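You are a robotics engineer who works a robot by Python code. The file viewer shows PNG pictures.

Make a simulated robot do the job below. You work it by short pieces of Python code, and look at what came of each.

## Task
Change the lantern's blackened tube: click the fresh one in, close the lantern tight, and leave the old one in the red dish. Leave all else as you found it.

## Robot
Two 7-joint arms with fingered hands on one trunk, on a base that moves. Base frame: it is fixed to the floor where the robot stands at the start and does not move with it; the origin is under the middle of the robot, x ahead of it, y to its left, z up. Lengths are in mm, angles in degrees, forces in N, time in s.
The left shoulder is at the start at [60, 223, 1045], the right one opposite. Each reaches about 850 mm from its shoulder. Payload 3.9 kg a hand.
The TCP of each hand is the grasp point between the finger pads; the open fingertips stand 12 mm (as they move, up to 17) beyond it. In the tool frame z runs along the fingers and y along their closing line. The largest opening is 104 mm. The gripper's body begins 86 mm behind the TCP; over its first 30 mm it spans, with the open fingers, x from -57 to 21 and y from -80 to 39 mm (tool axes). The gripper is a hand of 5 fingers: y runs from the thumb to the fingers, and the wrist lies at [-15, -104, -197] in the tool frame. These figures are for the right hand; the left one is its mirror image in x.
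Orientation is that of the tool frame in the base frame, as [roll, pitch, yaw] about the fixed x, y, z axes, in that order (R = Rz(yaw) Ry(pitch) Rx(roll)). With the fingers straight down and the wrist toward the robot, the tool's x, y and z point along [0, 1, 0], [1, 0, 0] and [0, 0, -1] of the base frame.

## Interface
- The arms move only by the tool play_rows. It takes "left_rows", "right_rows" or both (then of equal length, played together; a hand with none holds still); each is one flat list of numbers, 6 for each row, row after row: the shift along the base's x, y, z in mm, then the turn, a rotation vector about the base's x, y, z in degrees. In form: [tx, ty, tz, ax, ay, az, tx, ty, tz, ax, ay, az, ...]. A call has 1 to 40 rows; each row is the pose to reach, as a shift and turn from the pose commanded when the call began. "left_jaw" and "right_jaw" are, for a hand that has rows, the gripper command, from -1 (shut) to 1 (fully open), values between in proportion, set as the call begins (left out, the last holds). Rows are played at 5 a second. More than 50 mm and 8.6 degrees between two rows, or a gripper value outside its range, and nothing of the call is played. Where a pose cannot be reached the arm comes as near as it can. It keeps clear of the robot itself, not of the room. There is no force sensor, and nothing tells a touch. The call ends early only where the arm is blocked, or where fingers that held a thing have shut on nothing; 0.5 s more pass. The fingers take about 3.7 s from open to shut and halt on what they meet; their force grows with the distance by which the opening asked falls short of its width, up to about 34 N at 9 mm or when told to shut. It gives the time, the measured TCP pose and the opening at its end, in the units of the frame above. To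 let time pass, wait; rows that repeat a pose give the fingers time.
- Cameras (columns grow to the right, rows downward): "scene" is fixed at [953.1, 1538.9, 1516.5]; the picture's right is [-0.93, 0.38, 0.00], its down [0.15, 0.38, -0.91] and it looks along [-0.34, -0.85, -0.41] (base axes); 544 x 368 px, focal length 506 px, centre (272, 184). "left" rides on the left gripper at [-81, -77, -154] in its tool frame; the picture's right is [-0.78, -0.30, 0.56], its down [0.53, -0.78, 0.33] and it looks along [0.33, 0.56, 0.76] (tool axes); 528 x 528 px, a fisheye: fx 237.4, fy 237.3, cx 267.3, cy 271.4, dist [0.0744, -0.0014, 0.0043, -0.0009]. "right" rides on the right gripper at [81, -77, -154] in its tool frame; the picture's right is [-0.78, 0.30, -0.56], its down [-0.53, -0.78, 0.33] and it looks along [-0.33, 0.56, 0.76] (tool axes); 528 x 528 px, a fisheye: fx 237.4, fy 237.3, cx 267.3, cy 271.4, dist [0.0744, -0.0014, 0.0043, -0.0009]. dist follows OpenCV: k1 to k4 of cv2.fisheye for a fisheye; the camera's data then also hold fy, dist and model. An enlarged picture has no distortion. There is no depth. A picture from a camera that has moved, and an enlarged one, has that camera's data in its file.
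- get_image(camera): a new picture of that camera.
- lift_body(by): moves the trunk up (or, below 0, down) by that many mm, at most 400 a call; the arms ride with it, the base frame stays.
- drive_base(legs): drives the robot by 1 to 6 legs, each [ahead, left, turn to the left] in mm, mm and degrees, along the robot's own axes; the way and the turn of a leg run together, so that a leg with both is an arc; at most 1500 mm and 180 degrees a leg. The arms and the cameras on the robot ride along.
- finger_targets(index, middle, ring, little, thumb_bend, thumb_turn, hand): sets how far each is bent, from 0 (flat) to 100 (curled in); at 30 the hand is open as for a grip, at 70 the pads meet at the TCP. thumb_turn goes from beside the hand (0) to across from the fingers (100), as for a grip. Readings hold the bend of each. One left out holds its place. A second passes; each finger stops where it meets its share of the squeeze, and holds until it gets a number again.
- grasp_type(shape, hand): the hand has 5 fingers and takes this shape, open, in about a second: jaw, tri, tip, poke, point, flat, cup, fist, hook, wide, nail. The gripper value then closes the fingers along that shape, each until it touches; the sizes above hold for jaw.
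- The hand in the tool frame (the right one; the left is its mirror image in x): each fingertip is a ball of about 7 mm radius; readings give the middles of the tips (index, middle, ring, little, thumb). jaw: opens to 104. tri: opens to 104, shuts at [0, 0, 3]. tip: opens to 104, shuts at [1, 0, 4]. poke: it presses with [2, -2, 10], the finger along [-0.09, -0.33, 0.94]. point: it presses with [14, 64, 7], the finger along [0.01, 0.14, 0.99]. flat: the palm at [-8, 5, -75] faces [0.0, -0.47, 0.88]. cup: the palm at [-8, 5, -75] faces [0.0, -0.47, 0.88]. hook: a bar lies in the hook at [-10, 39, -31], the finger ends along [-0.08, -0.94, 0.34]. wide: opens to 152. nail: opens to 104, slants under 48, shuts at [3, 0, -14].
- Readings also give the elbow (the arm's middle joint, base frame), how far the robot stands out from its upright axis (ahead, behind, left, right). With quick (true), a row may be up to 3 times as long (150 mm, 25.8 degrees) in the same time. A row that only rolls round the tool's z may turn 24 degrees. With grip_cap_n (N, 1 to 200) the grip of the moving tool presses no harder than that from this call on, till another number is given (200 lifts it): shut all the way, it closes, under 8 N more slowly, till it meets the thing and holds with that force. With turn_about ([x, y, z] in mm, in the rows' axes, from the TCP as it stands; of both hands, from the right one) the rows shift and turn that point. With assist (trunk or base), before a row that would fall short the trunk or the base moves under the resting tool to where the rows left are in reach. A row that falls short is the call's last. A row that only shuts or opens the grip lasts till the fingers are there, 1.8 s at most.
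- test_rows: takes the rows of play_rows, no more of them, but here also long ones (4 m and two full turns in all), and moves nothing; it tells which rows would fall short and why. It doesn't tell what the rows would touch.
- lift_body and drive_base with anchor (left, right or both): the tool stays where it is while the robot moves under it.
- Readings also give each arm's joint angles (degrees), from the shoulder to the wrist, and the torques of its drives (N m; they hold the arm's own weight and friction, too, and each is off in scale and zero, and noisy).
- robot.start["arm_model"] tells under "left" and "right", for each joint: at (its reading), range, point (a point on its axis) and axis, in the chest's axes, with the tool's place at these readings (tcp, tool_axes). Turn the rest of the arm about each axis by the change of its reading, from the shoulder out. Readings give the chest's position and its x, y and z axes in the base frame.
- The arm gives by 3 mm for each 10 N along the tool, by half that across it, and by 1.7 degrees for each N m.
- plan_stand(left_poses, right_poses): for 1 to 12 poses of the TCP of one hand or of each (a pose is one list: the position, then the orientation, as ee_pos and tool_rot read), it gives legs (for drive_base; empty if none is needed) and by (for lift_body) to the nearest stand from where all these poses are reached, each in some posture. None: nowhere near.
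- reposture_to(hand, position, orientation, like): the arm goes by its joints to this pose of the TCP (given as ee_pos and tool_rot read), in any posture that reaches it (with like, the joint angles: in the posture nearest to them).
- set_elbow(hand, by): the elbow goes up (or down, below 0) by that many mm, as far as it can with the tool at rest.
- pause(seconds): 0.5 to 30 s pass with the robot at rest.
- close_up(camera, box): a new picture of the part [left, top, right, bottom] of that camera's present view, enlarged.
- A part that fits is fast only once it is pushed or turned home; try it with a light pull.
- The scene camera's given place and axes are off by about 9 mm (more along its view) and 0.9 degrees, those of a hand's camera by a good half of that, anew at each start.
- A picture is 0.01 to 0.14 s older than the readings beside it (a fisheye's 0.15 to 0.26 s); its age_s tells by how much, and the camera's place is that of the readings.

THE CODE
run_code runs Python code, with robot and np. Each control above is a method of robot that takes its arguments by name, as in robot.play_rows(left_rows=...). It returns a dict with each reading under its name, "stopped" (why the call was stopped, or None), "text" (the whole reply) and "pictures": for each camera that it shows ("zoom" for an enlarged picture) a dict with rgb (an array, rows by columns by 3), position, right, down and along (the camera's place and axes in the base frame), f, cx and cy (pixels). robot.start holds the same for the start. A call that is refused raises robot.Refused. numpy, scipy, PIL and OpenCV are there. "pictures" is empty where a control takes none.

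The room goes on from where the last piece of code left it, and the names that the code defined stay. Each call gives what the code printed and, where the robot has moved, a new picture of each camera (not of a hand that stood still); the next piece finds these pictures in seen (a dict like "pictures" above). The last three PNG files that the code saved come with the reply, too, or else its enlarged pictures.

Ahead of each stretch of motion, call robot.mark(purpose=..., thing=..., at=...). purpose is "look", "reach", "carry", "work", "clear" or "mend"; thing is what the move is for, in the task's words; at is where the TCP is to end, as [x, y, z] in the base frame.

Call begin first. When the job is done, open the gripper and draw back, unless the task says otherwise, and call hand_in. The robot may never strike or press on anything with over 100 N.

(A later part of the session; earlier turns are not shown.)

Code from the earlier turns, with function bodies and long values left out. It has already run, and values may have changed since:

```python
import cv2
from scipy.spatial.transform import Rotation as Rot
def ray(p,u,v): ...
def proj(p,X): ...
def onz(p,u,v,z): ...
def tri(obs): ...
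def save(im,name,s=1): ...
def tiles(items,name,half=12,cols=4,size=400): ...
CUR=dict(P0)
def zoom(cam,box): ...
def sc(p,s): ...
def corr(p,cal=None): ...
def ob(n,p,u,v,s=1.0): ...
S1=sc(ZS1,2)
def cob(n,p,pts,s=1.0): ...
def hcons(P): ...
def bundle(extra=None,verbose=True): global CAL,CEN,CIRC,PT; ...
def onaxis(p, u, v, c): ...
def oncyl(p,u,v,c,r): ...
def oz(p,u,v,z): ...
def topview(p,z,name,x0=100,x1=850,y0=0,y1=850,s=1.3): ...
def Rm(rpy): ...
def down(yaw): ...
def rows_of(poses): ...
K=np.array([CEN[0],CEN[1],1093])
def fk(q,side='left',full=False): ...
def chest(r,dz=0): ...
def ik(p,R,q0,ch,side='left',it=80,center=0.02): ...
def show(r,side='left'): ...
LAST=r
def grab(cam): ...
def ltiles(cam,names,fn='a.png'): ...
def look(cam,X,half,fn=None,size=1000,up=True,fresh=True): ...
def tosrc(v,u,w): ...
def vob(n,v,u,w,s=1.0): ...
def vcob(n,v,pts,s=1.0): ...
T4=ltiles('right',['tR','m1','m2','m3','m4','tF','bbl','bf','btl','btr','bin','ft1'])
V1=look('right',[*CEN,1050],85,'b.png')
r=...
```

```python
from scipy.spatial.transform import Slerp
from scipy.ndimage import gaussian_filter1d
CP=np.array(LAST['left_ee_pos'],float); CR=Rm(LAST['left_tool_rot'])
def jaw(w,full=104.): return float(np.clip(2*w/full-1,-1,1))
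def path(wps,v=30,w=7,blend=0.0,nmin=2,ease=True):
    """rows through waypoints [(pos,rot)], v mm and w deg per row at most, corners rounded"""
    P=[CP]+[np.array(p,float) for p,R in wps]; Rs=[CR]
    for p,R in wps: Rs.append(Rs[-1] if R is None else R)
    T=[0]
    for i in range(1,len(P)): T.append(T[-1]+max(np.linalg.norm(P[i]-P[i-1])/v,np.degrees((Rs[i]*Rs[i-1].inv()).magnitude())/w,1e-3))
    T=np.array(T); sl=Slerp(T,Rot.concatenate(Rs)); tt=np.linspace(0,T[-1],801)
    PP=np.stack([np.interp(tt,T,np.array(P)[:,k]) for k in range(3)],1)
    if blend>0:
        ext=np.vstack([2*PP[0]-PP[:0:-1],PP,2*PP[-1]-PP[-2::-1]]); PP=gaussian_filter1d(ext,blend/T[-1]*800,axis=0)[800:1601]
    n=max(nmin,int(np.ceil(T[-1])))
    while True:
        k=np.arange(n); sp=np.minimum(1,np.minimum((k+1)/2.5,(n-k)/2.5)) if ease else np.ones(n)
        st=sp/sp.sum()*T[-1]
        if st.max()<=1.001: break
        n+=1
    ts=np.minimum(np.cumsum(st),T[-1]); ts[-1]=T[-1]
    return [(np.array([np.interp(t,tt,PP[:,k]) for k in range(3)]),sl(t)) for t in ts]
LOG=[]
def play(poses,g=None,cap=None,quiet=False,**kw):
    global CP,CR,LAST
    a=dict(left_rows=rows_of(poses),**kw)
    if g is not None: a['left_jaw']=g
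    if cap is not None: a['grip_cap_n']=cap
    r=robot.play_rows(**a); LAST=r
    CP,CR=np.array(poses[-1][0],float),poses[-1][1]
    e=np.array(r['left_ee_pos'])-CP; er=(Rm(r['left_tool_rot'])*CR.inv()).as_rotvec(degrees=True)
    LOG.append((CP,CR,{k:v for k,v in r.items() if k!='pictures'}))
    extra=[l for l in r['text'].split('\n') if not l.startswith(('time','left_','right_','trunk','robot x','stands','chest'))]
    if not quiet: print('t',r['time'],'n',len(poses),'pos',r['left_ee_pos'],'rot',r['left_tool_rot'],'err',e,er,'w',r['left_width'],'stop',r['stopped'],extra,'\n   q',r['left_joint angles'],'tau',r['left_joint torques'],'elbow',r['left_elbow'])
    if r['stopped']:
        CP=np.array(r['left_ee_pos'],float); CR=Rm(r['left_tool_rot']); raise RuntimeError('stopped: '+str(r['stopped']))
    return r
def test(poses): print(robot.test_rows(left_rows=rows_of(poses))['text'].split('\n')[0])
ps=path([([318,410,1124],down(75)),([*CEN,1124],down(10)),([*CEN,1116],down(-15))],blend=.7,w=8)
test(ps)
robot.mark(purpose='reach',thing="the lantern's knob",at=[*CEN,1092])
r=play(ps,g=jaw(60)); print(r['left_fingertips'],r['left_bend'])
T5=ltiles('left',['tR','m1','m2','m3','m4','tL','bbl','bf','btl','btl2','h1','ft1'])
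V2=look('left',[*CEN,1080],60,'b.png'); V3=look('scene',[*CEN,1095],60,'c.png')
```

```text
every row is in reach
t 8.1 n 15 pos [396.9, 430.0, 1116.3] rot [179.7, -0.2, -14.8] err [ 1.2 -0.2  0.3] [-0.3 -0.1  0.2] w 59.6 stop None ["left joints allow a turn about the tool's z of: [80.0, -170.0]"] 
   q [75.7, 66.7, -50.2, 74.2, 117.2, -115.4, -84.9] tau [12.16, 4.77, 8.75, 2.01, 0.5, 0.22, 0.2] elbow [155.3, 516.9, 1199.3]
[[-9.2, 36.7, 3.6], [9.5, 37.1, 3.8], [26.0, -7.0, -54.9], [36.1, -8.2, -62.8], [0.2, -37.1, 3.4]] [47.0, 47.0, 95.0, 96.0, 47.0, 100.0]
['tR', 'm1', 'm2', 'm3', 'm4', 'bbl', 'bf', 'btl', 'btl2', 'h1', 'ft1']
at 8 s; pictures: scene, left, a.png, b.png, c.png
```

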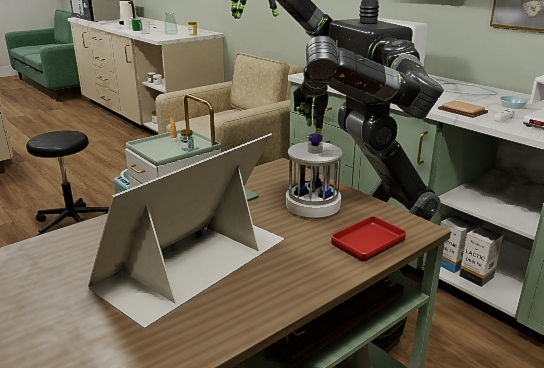

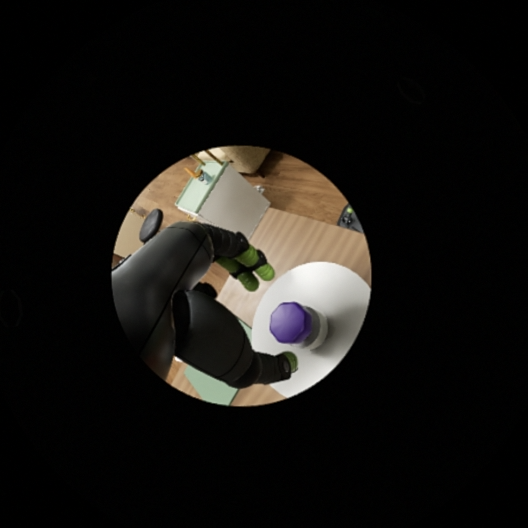

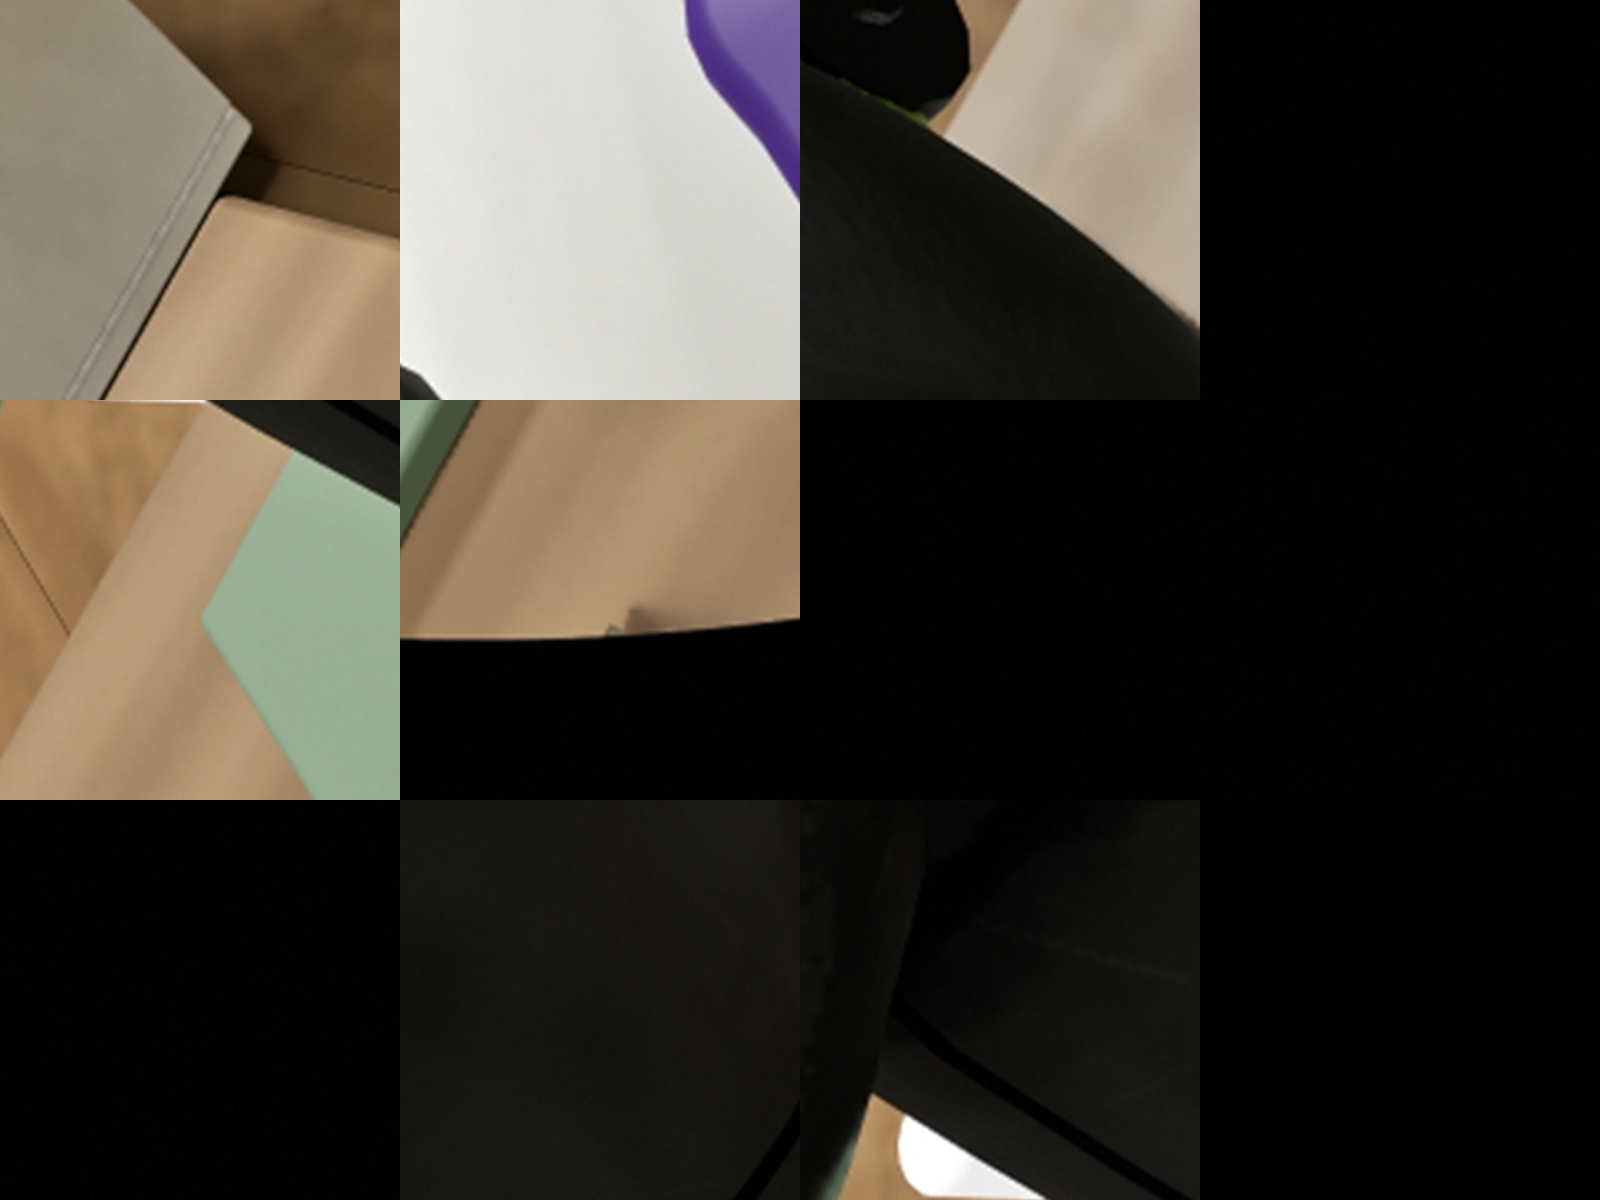

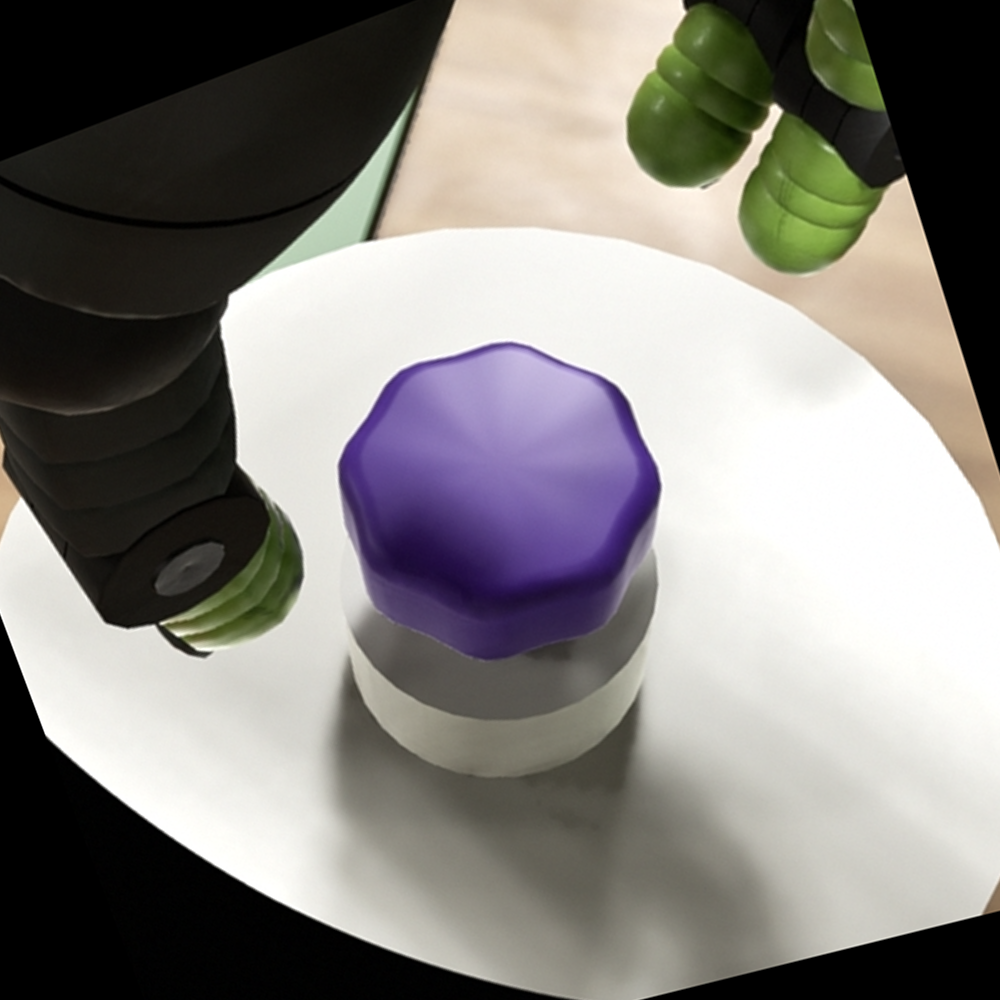

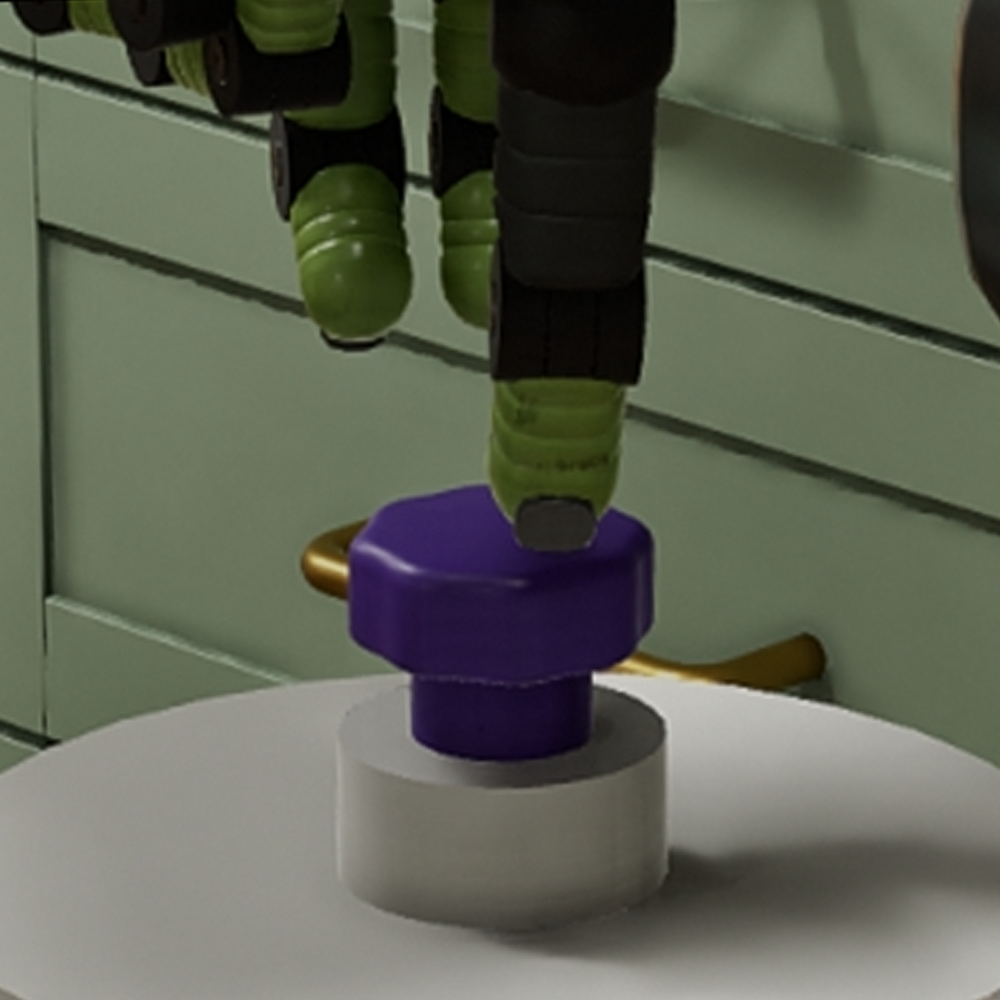

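```python
def tips(r,side='left'): return np.array(r[side+'_ee_pos'])+Rm(r[side+'_tool_rot']).apply(np.array(r[side+'_fingertips']))
rr=robot.get_image(camera='left'); print(rr.get('left_ee_pos'),rr.get('left_tool_rot'))
KNOWN={}
tp=tips(LAST); KNOWN['mid1']=tp[1]; KNOWN['idx1']=tp[0]
print('pred',proj(V2,tp[[0,1,4]]),proj(V3,tp[[0,1,4]]))
vob('mid1',V2,686,129,3); vob('mid1',V3,356,283,.6); vob('idx1',V2,799,213,3); vob('idx1',V3,497,274,.8)
ob('tR',T5['tR'],227,204,2); ob('m4',T5['m4'],204,618,1.5)
vob('knob',V2,501,464,3)
vcob('hubtop',V2,[(341,590),(360,655),(420,702),(500,720),(580,702),(640,650),(659,585)],2.5)
vcob('hubbot',V2,[(370,712),(430,762),(500,777),(570,762),(630,712)],2.5)
vcob('lidtop',V2,[(300,261),(480,228),(660,250),(820,328),(950,452),(1,540)],2.5)
def extra(P,C,c,cal):
    r=[]
    for n,X in KNOWN.items(): r+=list((P[n]-X)/1.0)
    return r
bundle(extra)
print(KNOWN)
for u,v in [(510,345),(612,383),(659,480),(612,565),(485,600),(372,553),(343,462),(405,370)]:
    q=onz(V2,u,v,1090); e=q[:2]-onz(V2,501,466,1090)[:2]; print(round(np.degrees(np.arctan2(e[1],e[0]))%45,1),round(np.linalg.norm(e),1))
```

```text
None None
pred [[792.4 194.6]
 [671.2 101.5]
 [211.8 545.8]] [[501.2 262.9]
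 [351.1 272.8]
 [555.1 458.7]]
scene [-5.3, -5.85, -15.72, -0.58, -0.31, -0.25] sd [4.21, 2.98, 4.67, 0.12, 0.17, 0.13]
left [0.2, 2.34, 7.94, 0.09, -0.39, -0.07] sd [0.67, 0.6, 0.95, 0.12, 0.1, 0.14]
right [1.39, -0.39, -7.79, -0.29, -0.11, -0.58] sd [1.23, 1.03, 1.06, 0.13, 0.1, 0.15]
bbl [628.6 395.9 890.2] [0.5 0.5 0.4]
bf [537.5 565.7 887.2] [0.2 0.3 0.1]
bin [634.9 402.7 896.3] [0.3 0.4 0.4]
btl [ 558.4  527.9 1149.3] [0.1 0.2 0.3]
btl2 [ 557.1  530.2 1147.9] [0.  0.1 0.1]
btr [ 928.2  727.8 1148.8] [0.3 0.3 0.4]
dish [265.9 675.  907.8] [0.2 0.3]
f1 [619.9 285.3 914.8] [0.5 0.5]
f2 [625.6 268.8 914.8] [0.4 0.4]
f3 [645.1 294.  914.9] [0.3 0.4]
ft1 [628.6 279.3 996.8] [0.2 0.2 0.6]
ft2 [641.5 283.7 996.6] [0.5 0.6 0.2]
h1 [614.4 287.8 893.8] [0.2 0.2]
h1t [614.5 287.7 903.5] [0.2 0.3]
h2 [622.4 263.5 894.2] [0.4 0.4]
h2t [622.8 263.7 903.5] [0.7 0.7]
h3t [647.8 299.3 903.6] [0.5 0.6]
idx1 [ 378.8  396.9 1112.8] [0.1 0.1]
knob [ 396.4  431.7 1093.1] [0.9 0.8 0.6]
m1 [516.4 324.  892.8] [0.  0.3 0.4 0.4]
m2 [567.6 175.  893. ] [0.6 1.  0.4]
m3 [702.7 387.7 892.9] [0.4 0.5 0.4]
m4 [754.  239.  892.9] [0.3 0.3 0.6 0.6]
mid1 [ 395.8  392.  1112.5] [0.5 0.3]
tF [1367.5  408.6  883.9] [0.2 0.2 0.2]
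tL [129.5 678.1 883.8] [0.2 0.3]
tR [331.7  66.4 884. ] [0.3 1.  0.2 0.2 1.2]
basebot [891.2  74.6] 0.7
basetop [919.3  74.8] 0.7
hubbot [1049.6   20.1] 0.9
hubtop [1067.7   20.1] 0.3
lidtop [1049.6   70.9] 0.9
ringbot [923.4  68.4] 1.1
centre [396. 432.] sd [0.3 0.3 1.4] cost 52.79749024136146
{'mid1': array([ 396.6,  391.7, 1112.7]), 'idx1': array([ 378.6,  396.8, 1112.9])}
28.0 17.1
28.0 17.5
25.7 18.1
30.3 17.9
25.9 17.4
25.1 18.4
30.0 18.2
27.0 17.6
at 8 s; pictures: none, as the robot has not moved
```

```python
AX=np.array([396.2,431.8])
play(path([([*AX,1090],down(-16))],v=12),g=jaw(50))
r=play([(CP,CR)]*2,g=-1); print(r['left_fingertips'],r['left_bend'])
V2=look('left',[*AX,1080],60,'a.png',800); V3=look('scene',[*AX,1085],50,'b.png',800); B0=look('scene',[*AX,945],85,'c.png',800)
```

```text
t 9.4 n 4 pos [396.9, 430.6, 1090.7] rot [179.9, -0.2, -16.1] err [ 0.7 -1.2  0.7] [-0.2 -0.2 -0.1] w 49.6 stop None ["left joints allow a turn about the tool's z of: [80.0, -170.0]"] 
   q [72.3, 67.1, -50.6, 74.7, 116.2, -113.2, -88.4] tau [12.02, 5.91, 8.93, 1.83, 0.52, 0.15, 0.19] elbow [152.2, 521.3, 1195.6]
t 11.4 n 2 pos [397.1, 430.1, 1090.5] rot [179.9, -0.1, -16.0] err [ 0.9 -1.7  0.5] [-0.1 -0.1 -0. ] w 23.3 stop None ["left joints allow a turn about the tool's z of: [80.0, -170.0]"] 
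   q [72.3, 67.2, -50.6, 74.7, 116.3, -113.2, -88.3] tau [12.56, 4.54, 8.67, 1.81, 0.4, 0.19, 0.13] elbow [150.9, 514.7, 1193.9]
[[-9.2, 18.7, 4.9], [9.3, 18.4, 3.2], [24.3, -6.8, -62.1], [35.6, -7.8, -67.5], [0.1, -24.2, 3.1]] [61.0, 62.0, 99.0, 100.0, 57.0, 100.0]
at 11 s; pictures: scene, left, a.png, b.png, c.png
```

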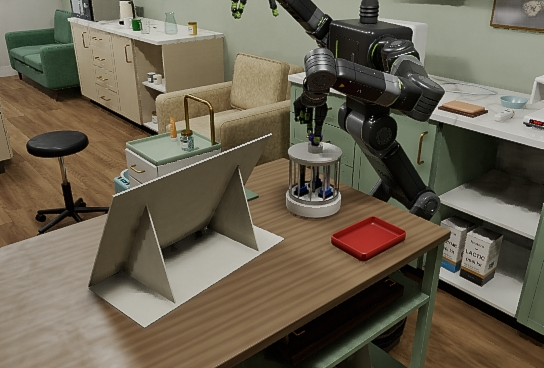

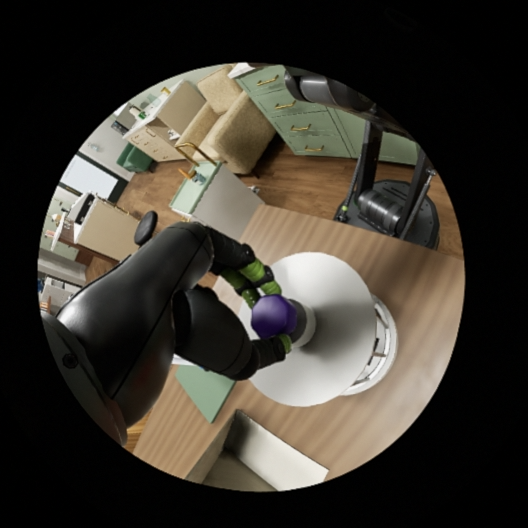

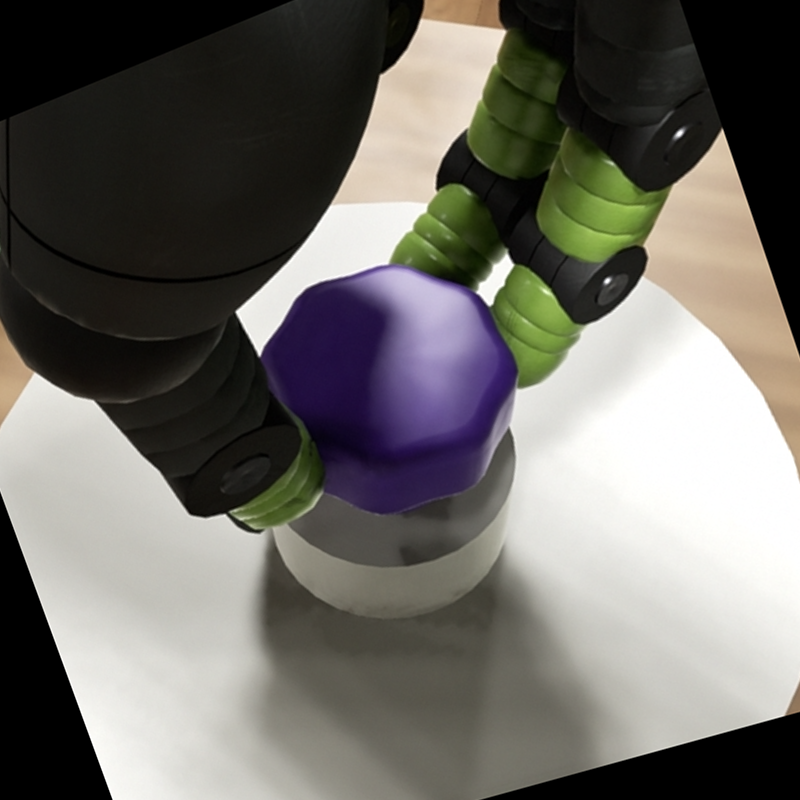

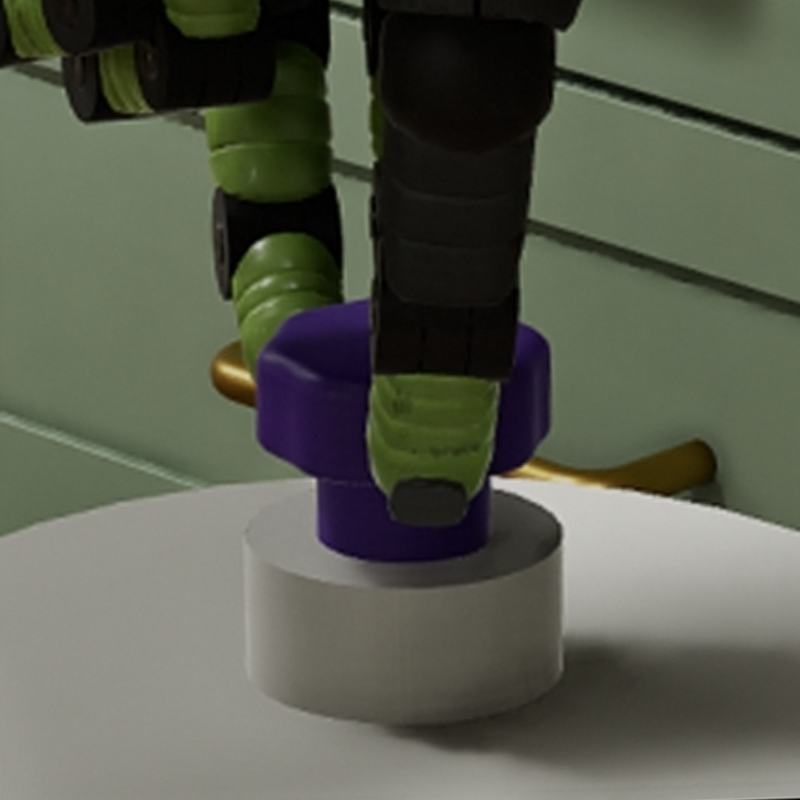

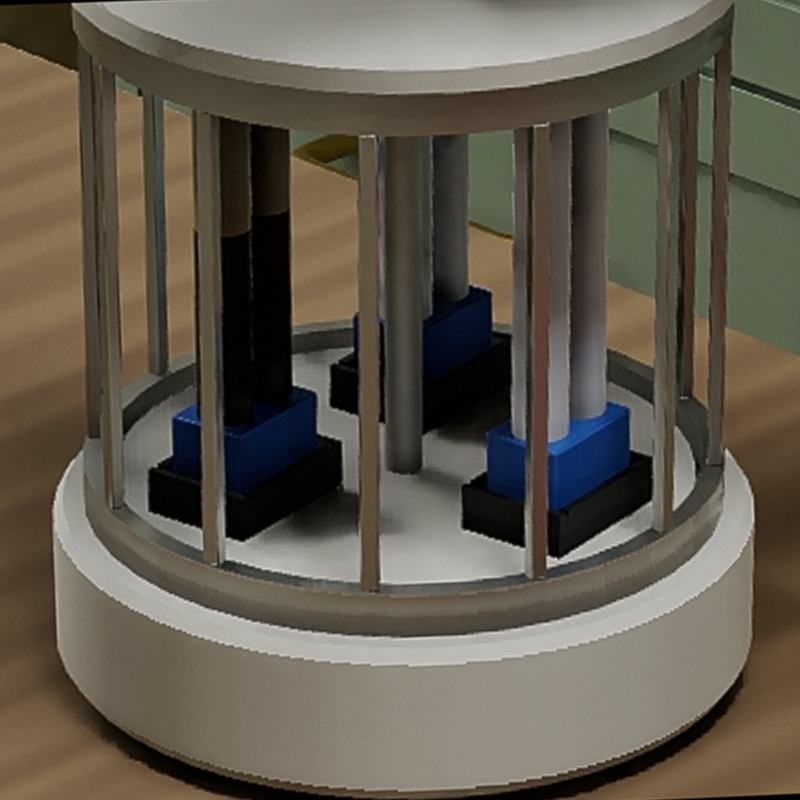

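```python
def roll(y0,y1,z0,z1,step=20,xy=None):
    xy=AX if xy is None else xy
    n=max(2,int(np.ceil(abs(y1-y0)/step)))
    while True:
        k=np.arange(n); sp=np.minimum(1,np.minimum((k+1)/2.5,(n-k)/2.5)); st=sp/sp.sum()
        if st.max()*abs(y1-y0)<=step: break
        n+=1
    return [(np.array([*xy,z0+(z1-z0)*t]),down(y0+(y1-y0)*t)) for t in np.cumsum(st)]
def side(ims,fn): save(np.hstack([i['rgb'] if isinstance(i,dict) else i for i in ims]),fn)
robot.mark(purpose='work',thing="the lantern's knob",at=[*AX,1092])
r=play(roll(-16,8,1090,1090.2,step=8)); print(r['left_fingertips'])
V3b=look('scene',[*AX,1085],50,None,800); B1=look('scene',[*AX,945],85,None,800)
side([V3,V3b],'a.png'); side([B0,B1],'b.png')
```

```text
t 12.7 n 4 pos [397.3, 429.9, 1090.9] rot [179.8, 0.1, 8.0] err [ 1.1 -1.9  0.7] [-0.2  0.1  0. ] w 21.5 stop None ["left joints allow a turn about the tool's z of: [100.0, -150.0]"] 
   q [67.2, 75.5, -48.4, 83.5, 118.2, -96.9, -69.4] tau [11.11, 6.88, 10.78, 1.18, 0.78, 0.87, 0.16] elbow [107.4, 537.5, 1197.9]
[[-9.2, 18.7, 4.9], [9.6, 17.3, 4.3], [24.8, -4.0, -65.3], [37.2, -5.6, -69.7], [0.6, -23.6, 2.5]]
at 13 s; pictures: scene, left, a.png, b.png
```

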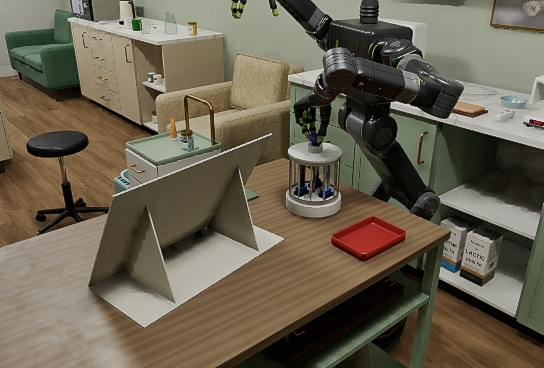

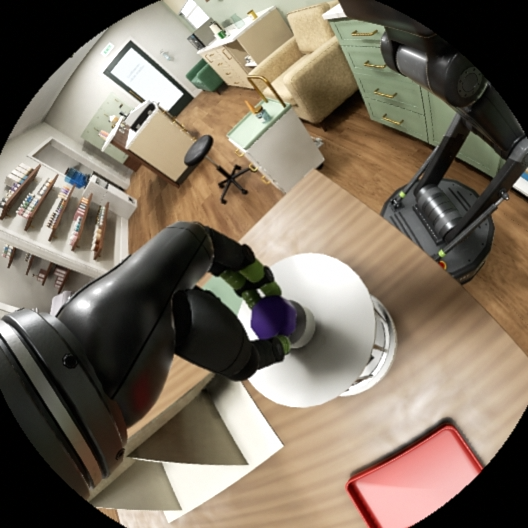

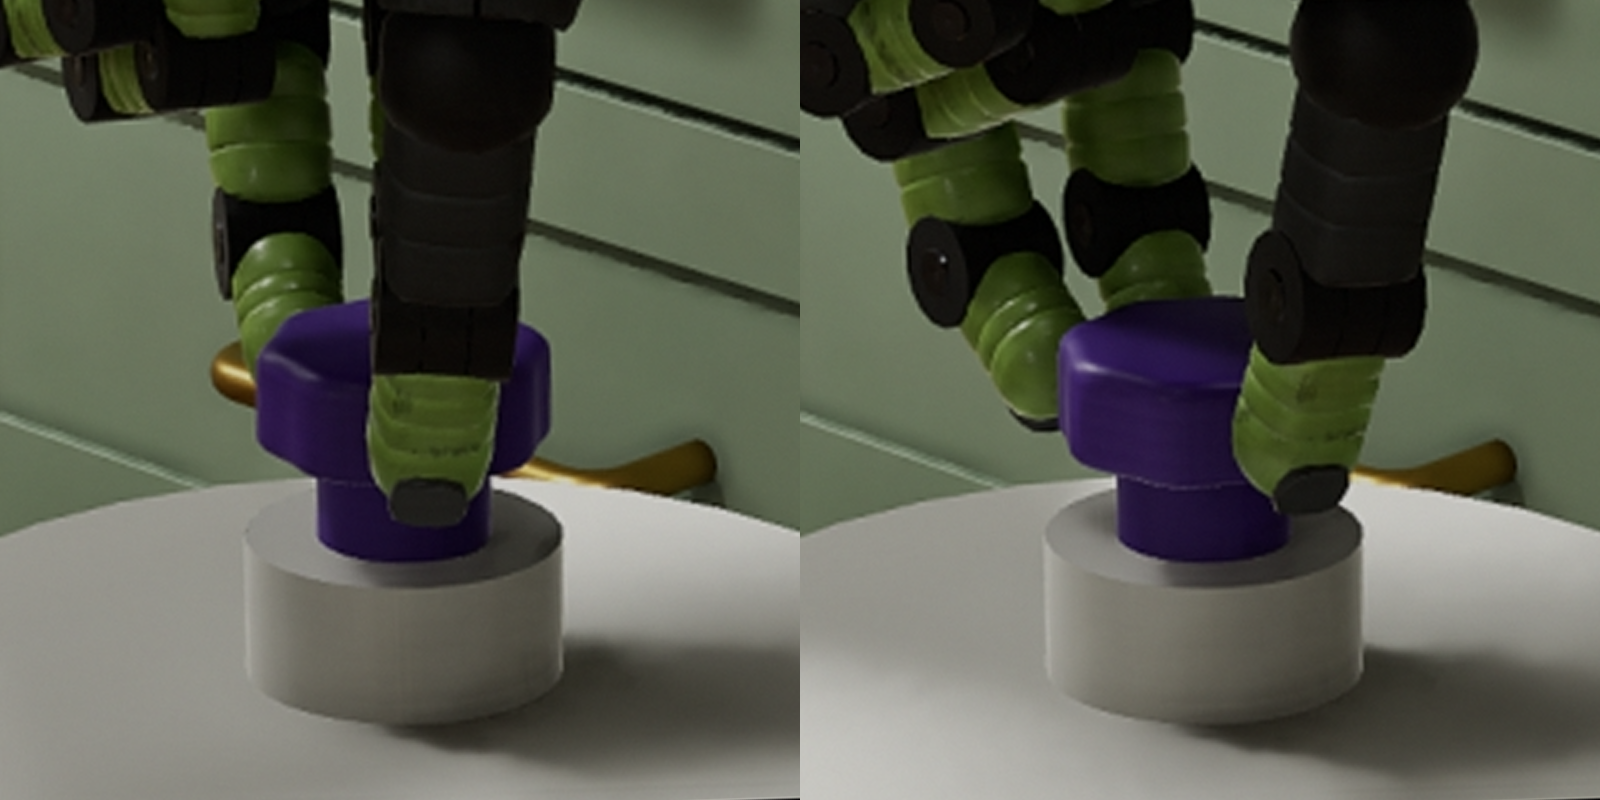

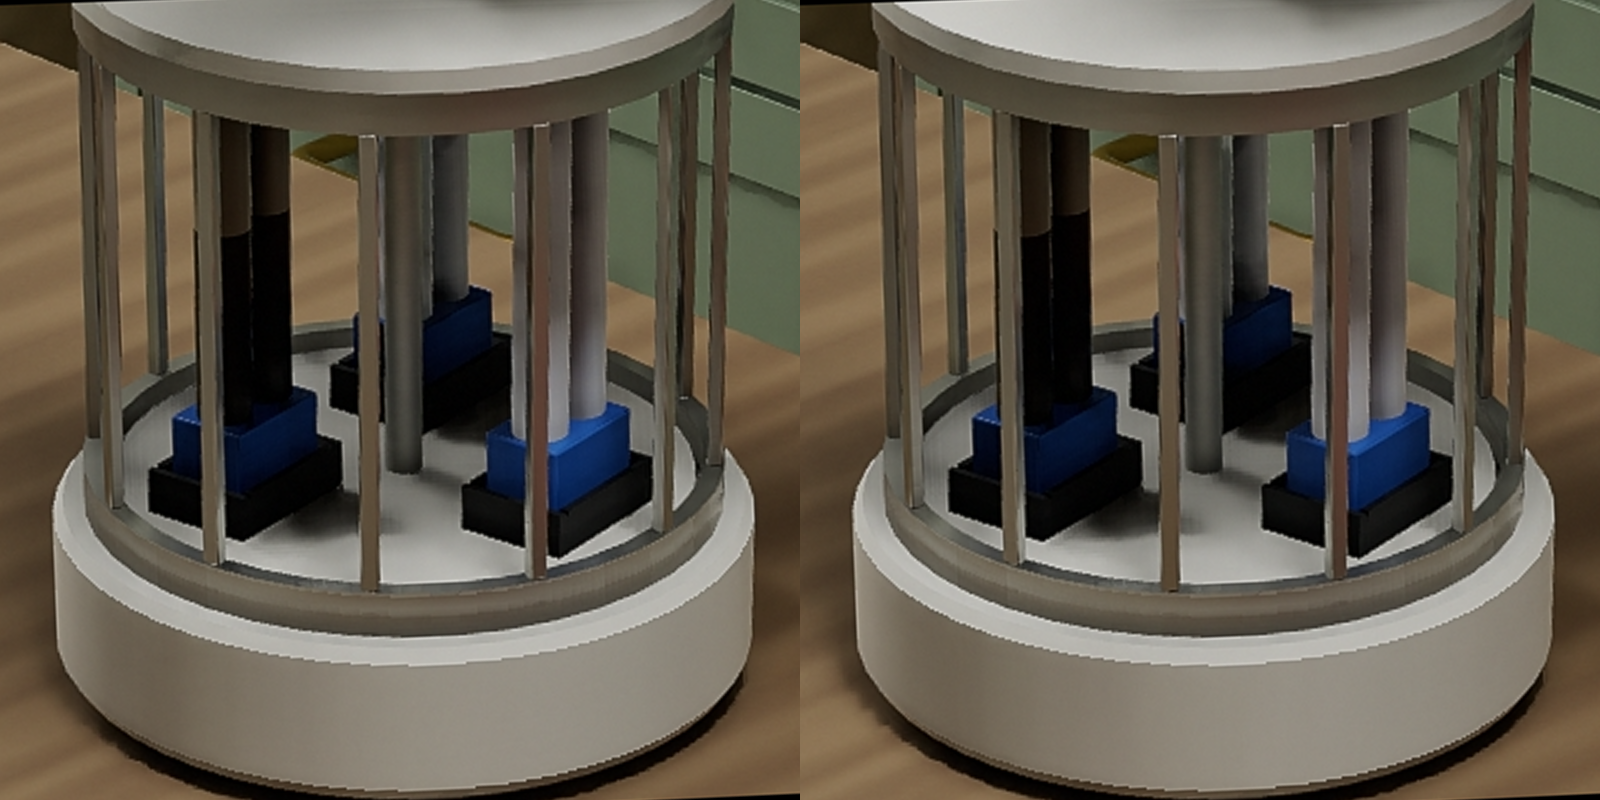

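```python
def roll(y0,y1,z0,z1,step=16,xy=None,off=(0,-1.5)):
    xy=AX if xy is None else xy
    n=max(2,int(np.ceil(abs(y1-y0)/step)))
    while True:
        k=np.arange(n); sp=np.minimum(1,np.minimum((k+1)/2.5,(n-k)/2.5)); st=sp/sp.sum()
        if st.max()*abs(y1-y0)<=step: break
        n+=1
    out=[]
    for t in np.cumsum(st):
        R=down(y0+(y1-y0)*t); out.append((np.array([*xy,z0+(z1-z0)*t])-R.apply([*off,0]),R))
    return out
ps=roll(8,209,1090.3,1091.8); t=robot.test_rows(left_rows=rows_of(ps))['text']; print(t)
if t.startswith('every'):
    r=play(ps); print(r['left_fingertips'])
    V3c=look('scene',[*AX,1085],50,None,800); B1=look('scene',[*AX,945],85,None,800)
    side([V3c,B1],'b.png')
    T6=ltiles('left',['tR','m1','m2','m3','m4','tL','bbl','bf','btl','dish','h1','ft1'])
    V4=look('left',[*AX,1060],80,'c.png')
```

```text
left hand would fall short: row 13, 14, 15 (row 13: joint 6, 7 at its end (1 is at the shoulder); short by 2.0 mm and 69.0 degrees; another posture of the arm reaches the last pose; with assist the robot looks for a place from which the rows are in reach)
left fingertips at the last pose, as now bent (base frame): [[396.0, 452.0, 1088.0], [379.0, 442.0, 1088.0], [377.0, 416.0, 1157.0], [367.0, 408.0, 1162.0], [407.0, 410.0, 1089.0]]
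at 13 s; pictures: scene
```

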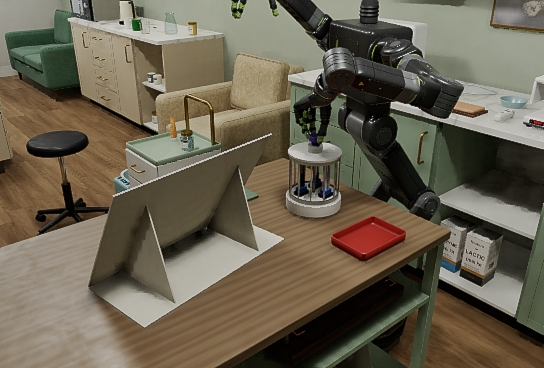

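```python
ps=roll(8,164,1090.3,1091.6); t=robot.test_rows(left_rows=rows_of(ps))['text']; print(t)
if t.startswith('every'):
    r=play(ps); print(r['left_fingertips'])
    V3c=look('scene',[*AX,1085],50,None,800); B1=look('scene',[*AX,945],85,None,800)
    side([V3c,B1],'b.png')
    T6=ltiles('left',['tR','m1','m2','m3','m4','tL','bbl','bf','btl','dish','h1','ft1'])
    V4=look('left',[*AX,1060],80,'c.png')
```

```text
every row is in reach
left fingertips at the last pose, as now bent (base frame): [[411.0, 447.0, 1088.0], [393.0, 451.0, 1088.0], [372.0, 435.0, 1157.0], [360.0, 436.0, 1162.0], [390.0, 409.0, 1089.0]]
t 15.8 n 12 pos [394.6, 433.9, 1090.5] rot [179.9, -0.2, 164.0] err [-2.   0.7 -1.1] [ 0.2  0.2 -0. ] w 18.9 stop None ["left joints allow a turn about the tool's z of: [260.0, -80.0]"] 
   q [94.1, 72.7, -81.7, 117.4, 60.7, -115.5, 108.0] tau [11.57, -4.4, 10.7, -0.09, -0.67, 1.85, 0.32] elbow [127.0, 528.9, 1240.7]
[[-14.5, 17.0, 4.9], [9.4, 15.8, 3.1], [24.8, -4.0, -65.3], [37.2, -5.6, -69.7], [-0.8, -23.1, 2.2]]
['m1', 'm3', 'tL', 'bbl', 'bf', 'btl', 'dish']
at 16 s; pictures: scene, left, b.png, a.png, c.png
```

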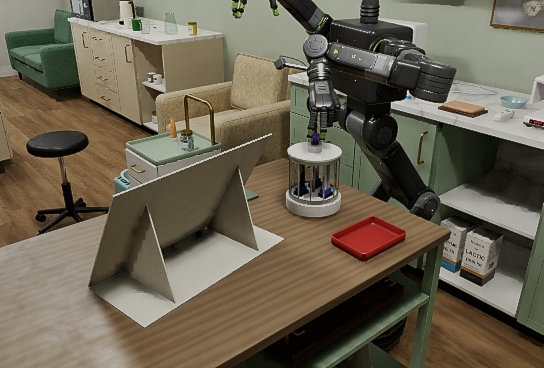

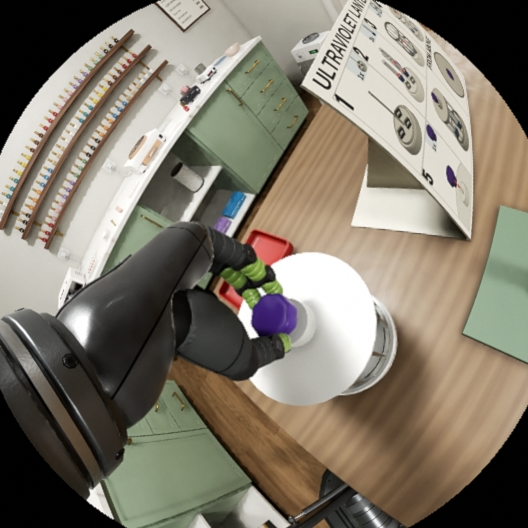

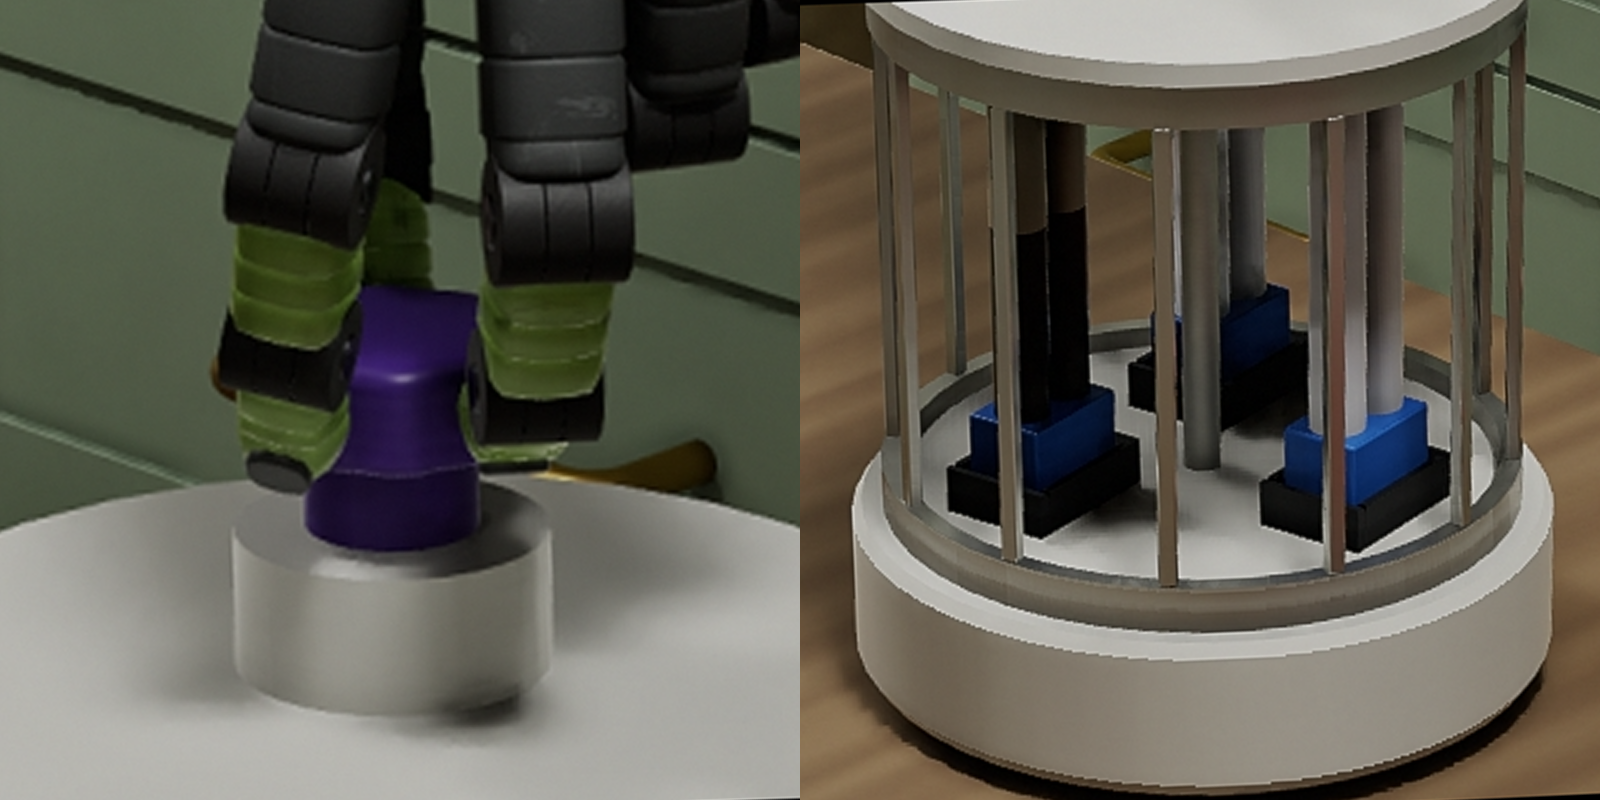

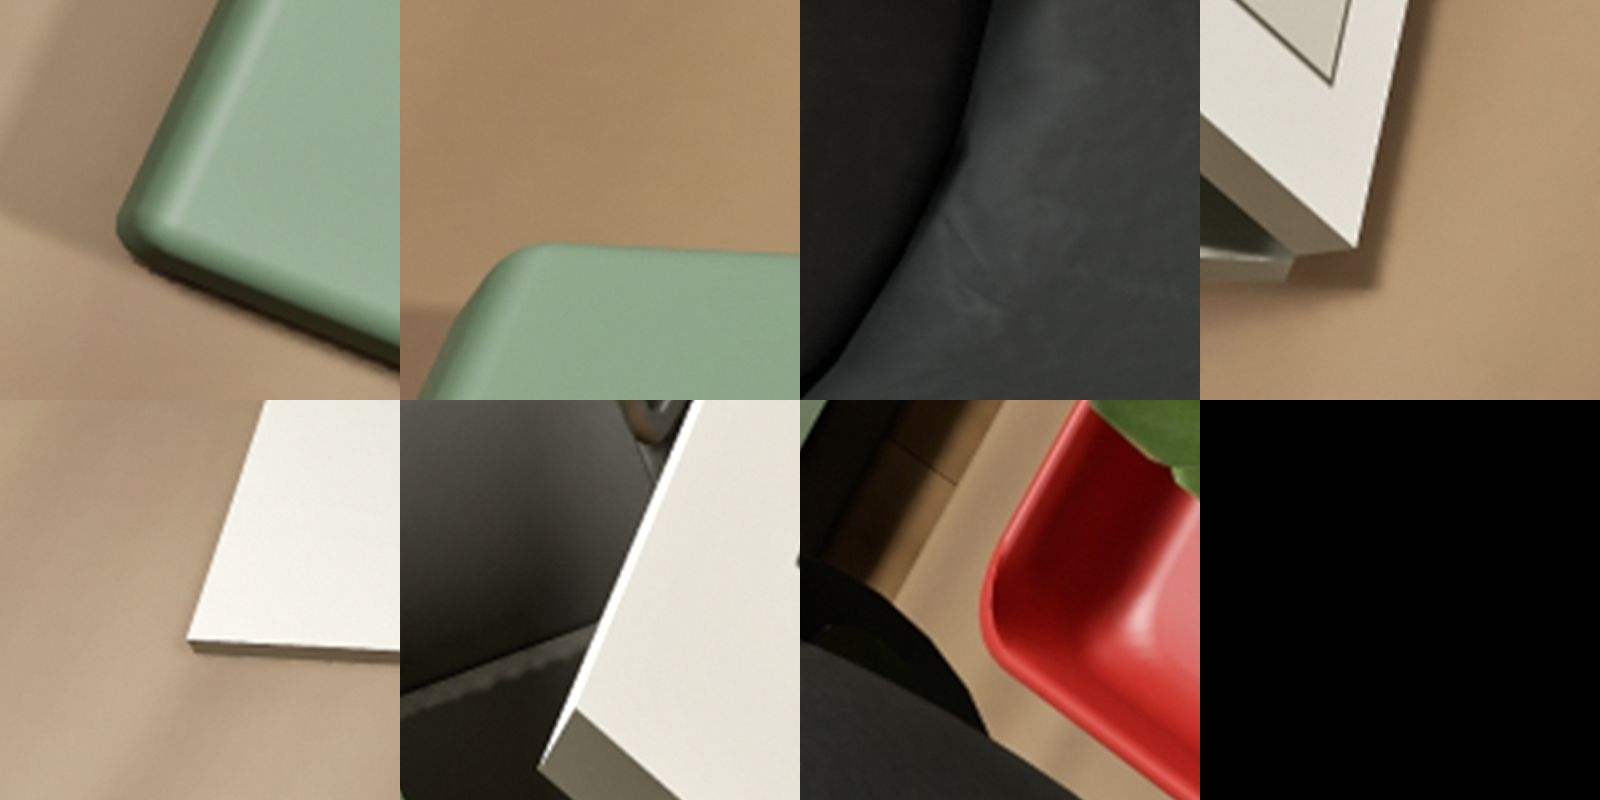

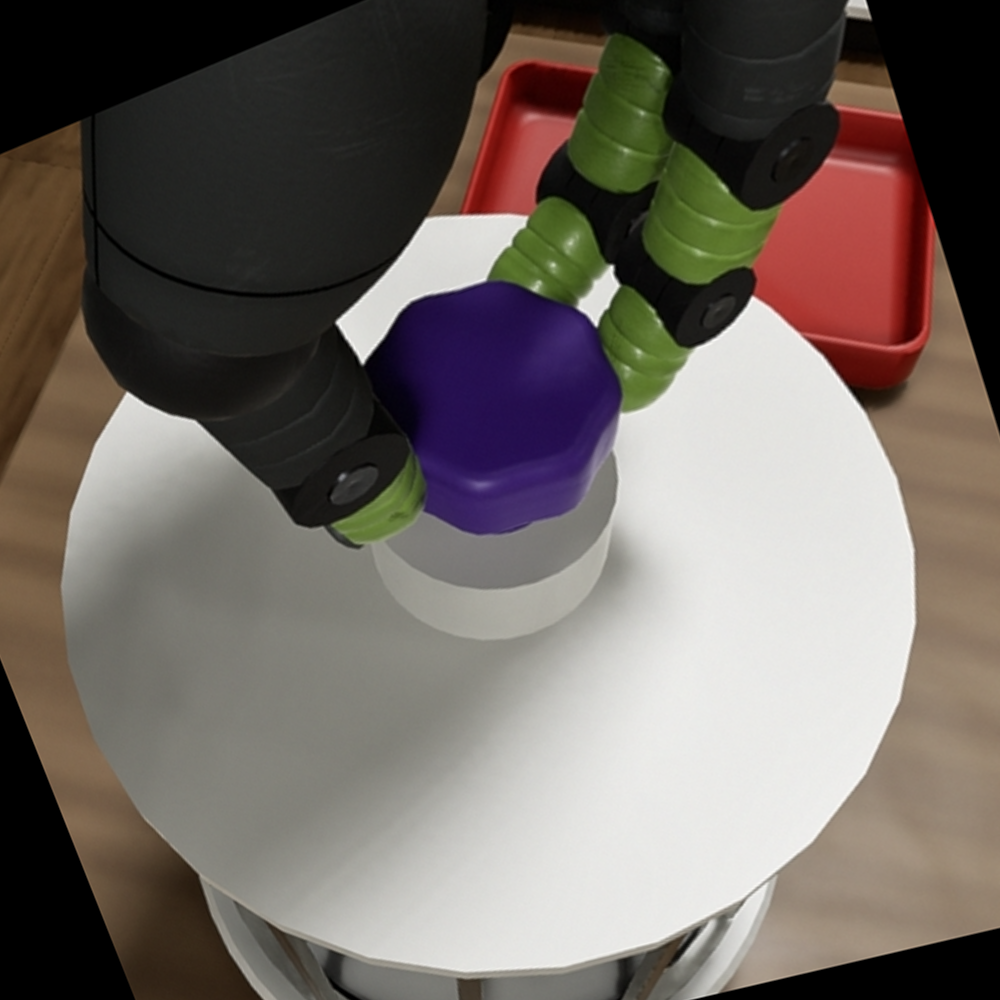

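```python
r=play([(CP,CR)],g=jaw(46)); print(r['left_fingertips'],r['chest position'],r['chest axes'],r['robot x, y, heading'],r['right_ee_pos'])
V3c=look('scene',[*AX,1085],50,None,800); B1=look('scene',[*AX,945],85,None,800)
side([V3c,B1],'b.png')
T6=ltiles('left',['m1','m3','bbl','bf','btl','dish','bin'])
V4=look('left',[*AX,1060],80,'c.png')
print('pred',proj(V4,tips(r)[[0,1,4]]),proj(V3c,tips(r)[[0,1,4]]))
```

```text
t 17.6 n 1 pos [397.2, 431.2, 1091.9] rot [-179.9, -0.2, 164.0] err [ 0.6 -2.   0.3] [-0.   0.2  0. ] w 46.0 stop None ["left joints allow a turn about the tool's z of: [260.0, -80.0]"] 
   q [94.1, 72.6, -81.6, 117.2, 60.8, -115.4, 107.9] tau [10.54, -1.11, 9.12, -0.23, -0.53, -0.23, 0.15] elbow [131.2, 530.3, 1233.8]
[[-9.2, 30.0, 4.0], [9.0, 29.8, 4.4], [24.9, -7.1, -55.9], [36.8, -8.2, -62.2], [0.3, -31.1, 3.2]] [-25.8, 2.8, 1226.6] [[0.9999, 0.0, -0.0114], [0.0, 1.0, -0.0022], [0.0114, 0.0022, 0.9999]] [0.7, 3.2, 0.1] [429.9, 84.7, 1359.6]
['m1', 'm3', 'bbl', 'bf', 'btl', 'dish', 'bin']
pred [[695.  326.7]
 [604.9 260.5]
 [332.1 531. ]] [[363.1 463.3]
 [508.8 455.8]
 [347.2 292. ]]
at 18 s; pictures: scene, left, b.png, a.png, c.png
```

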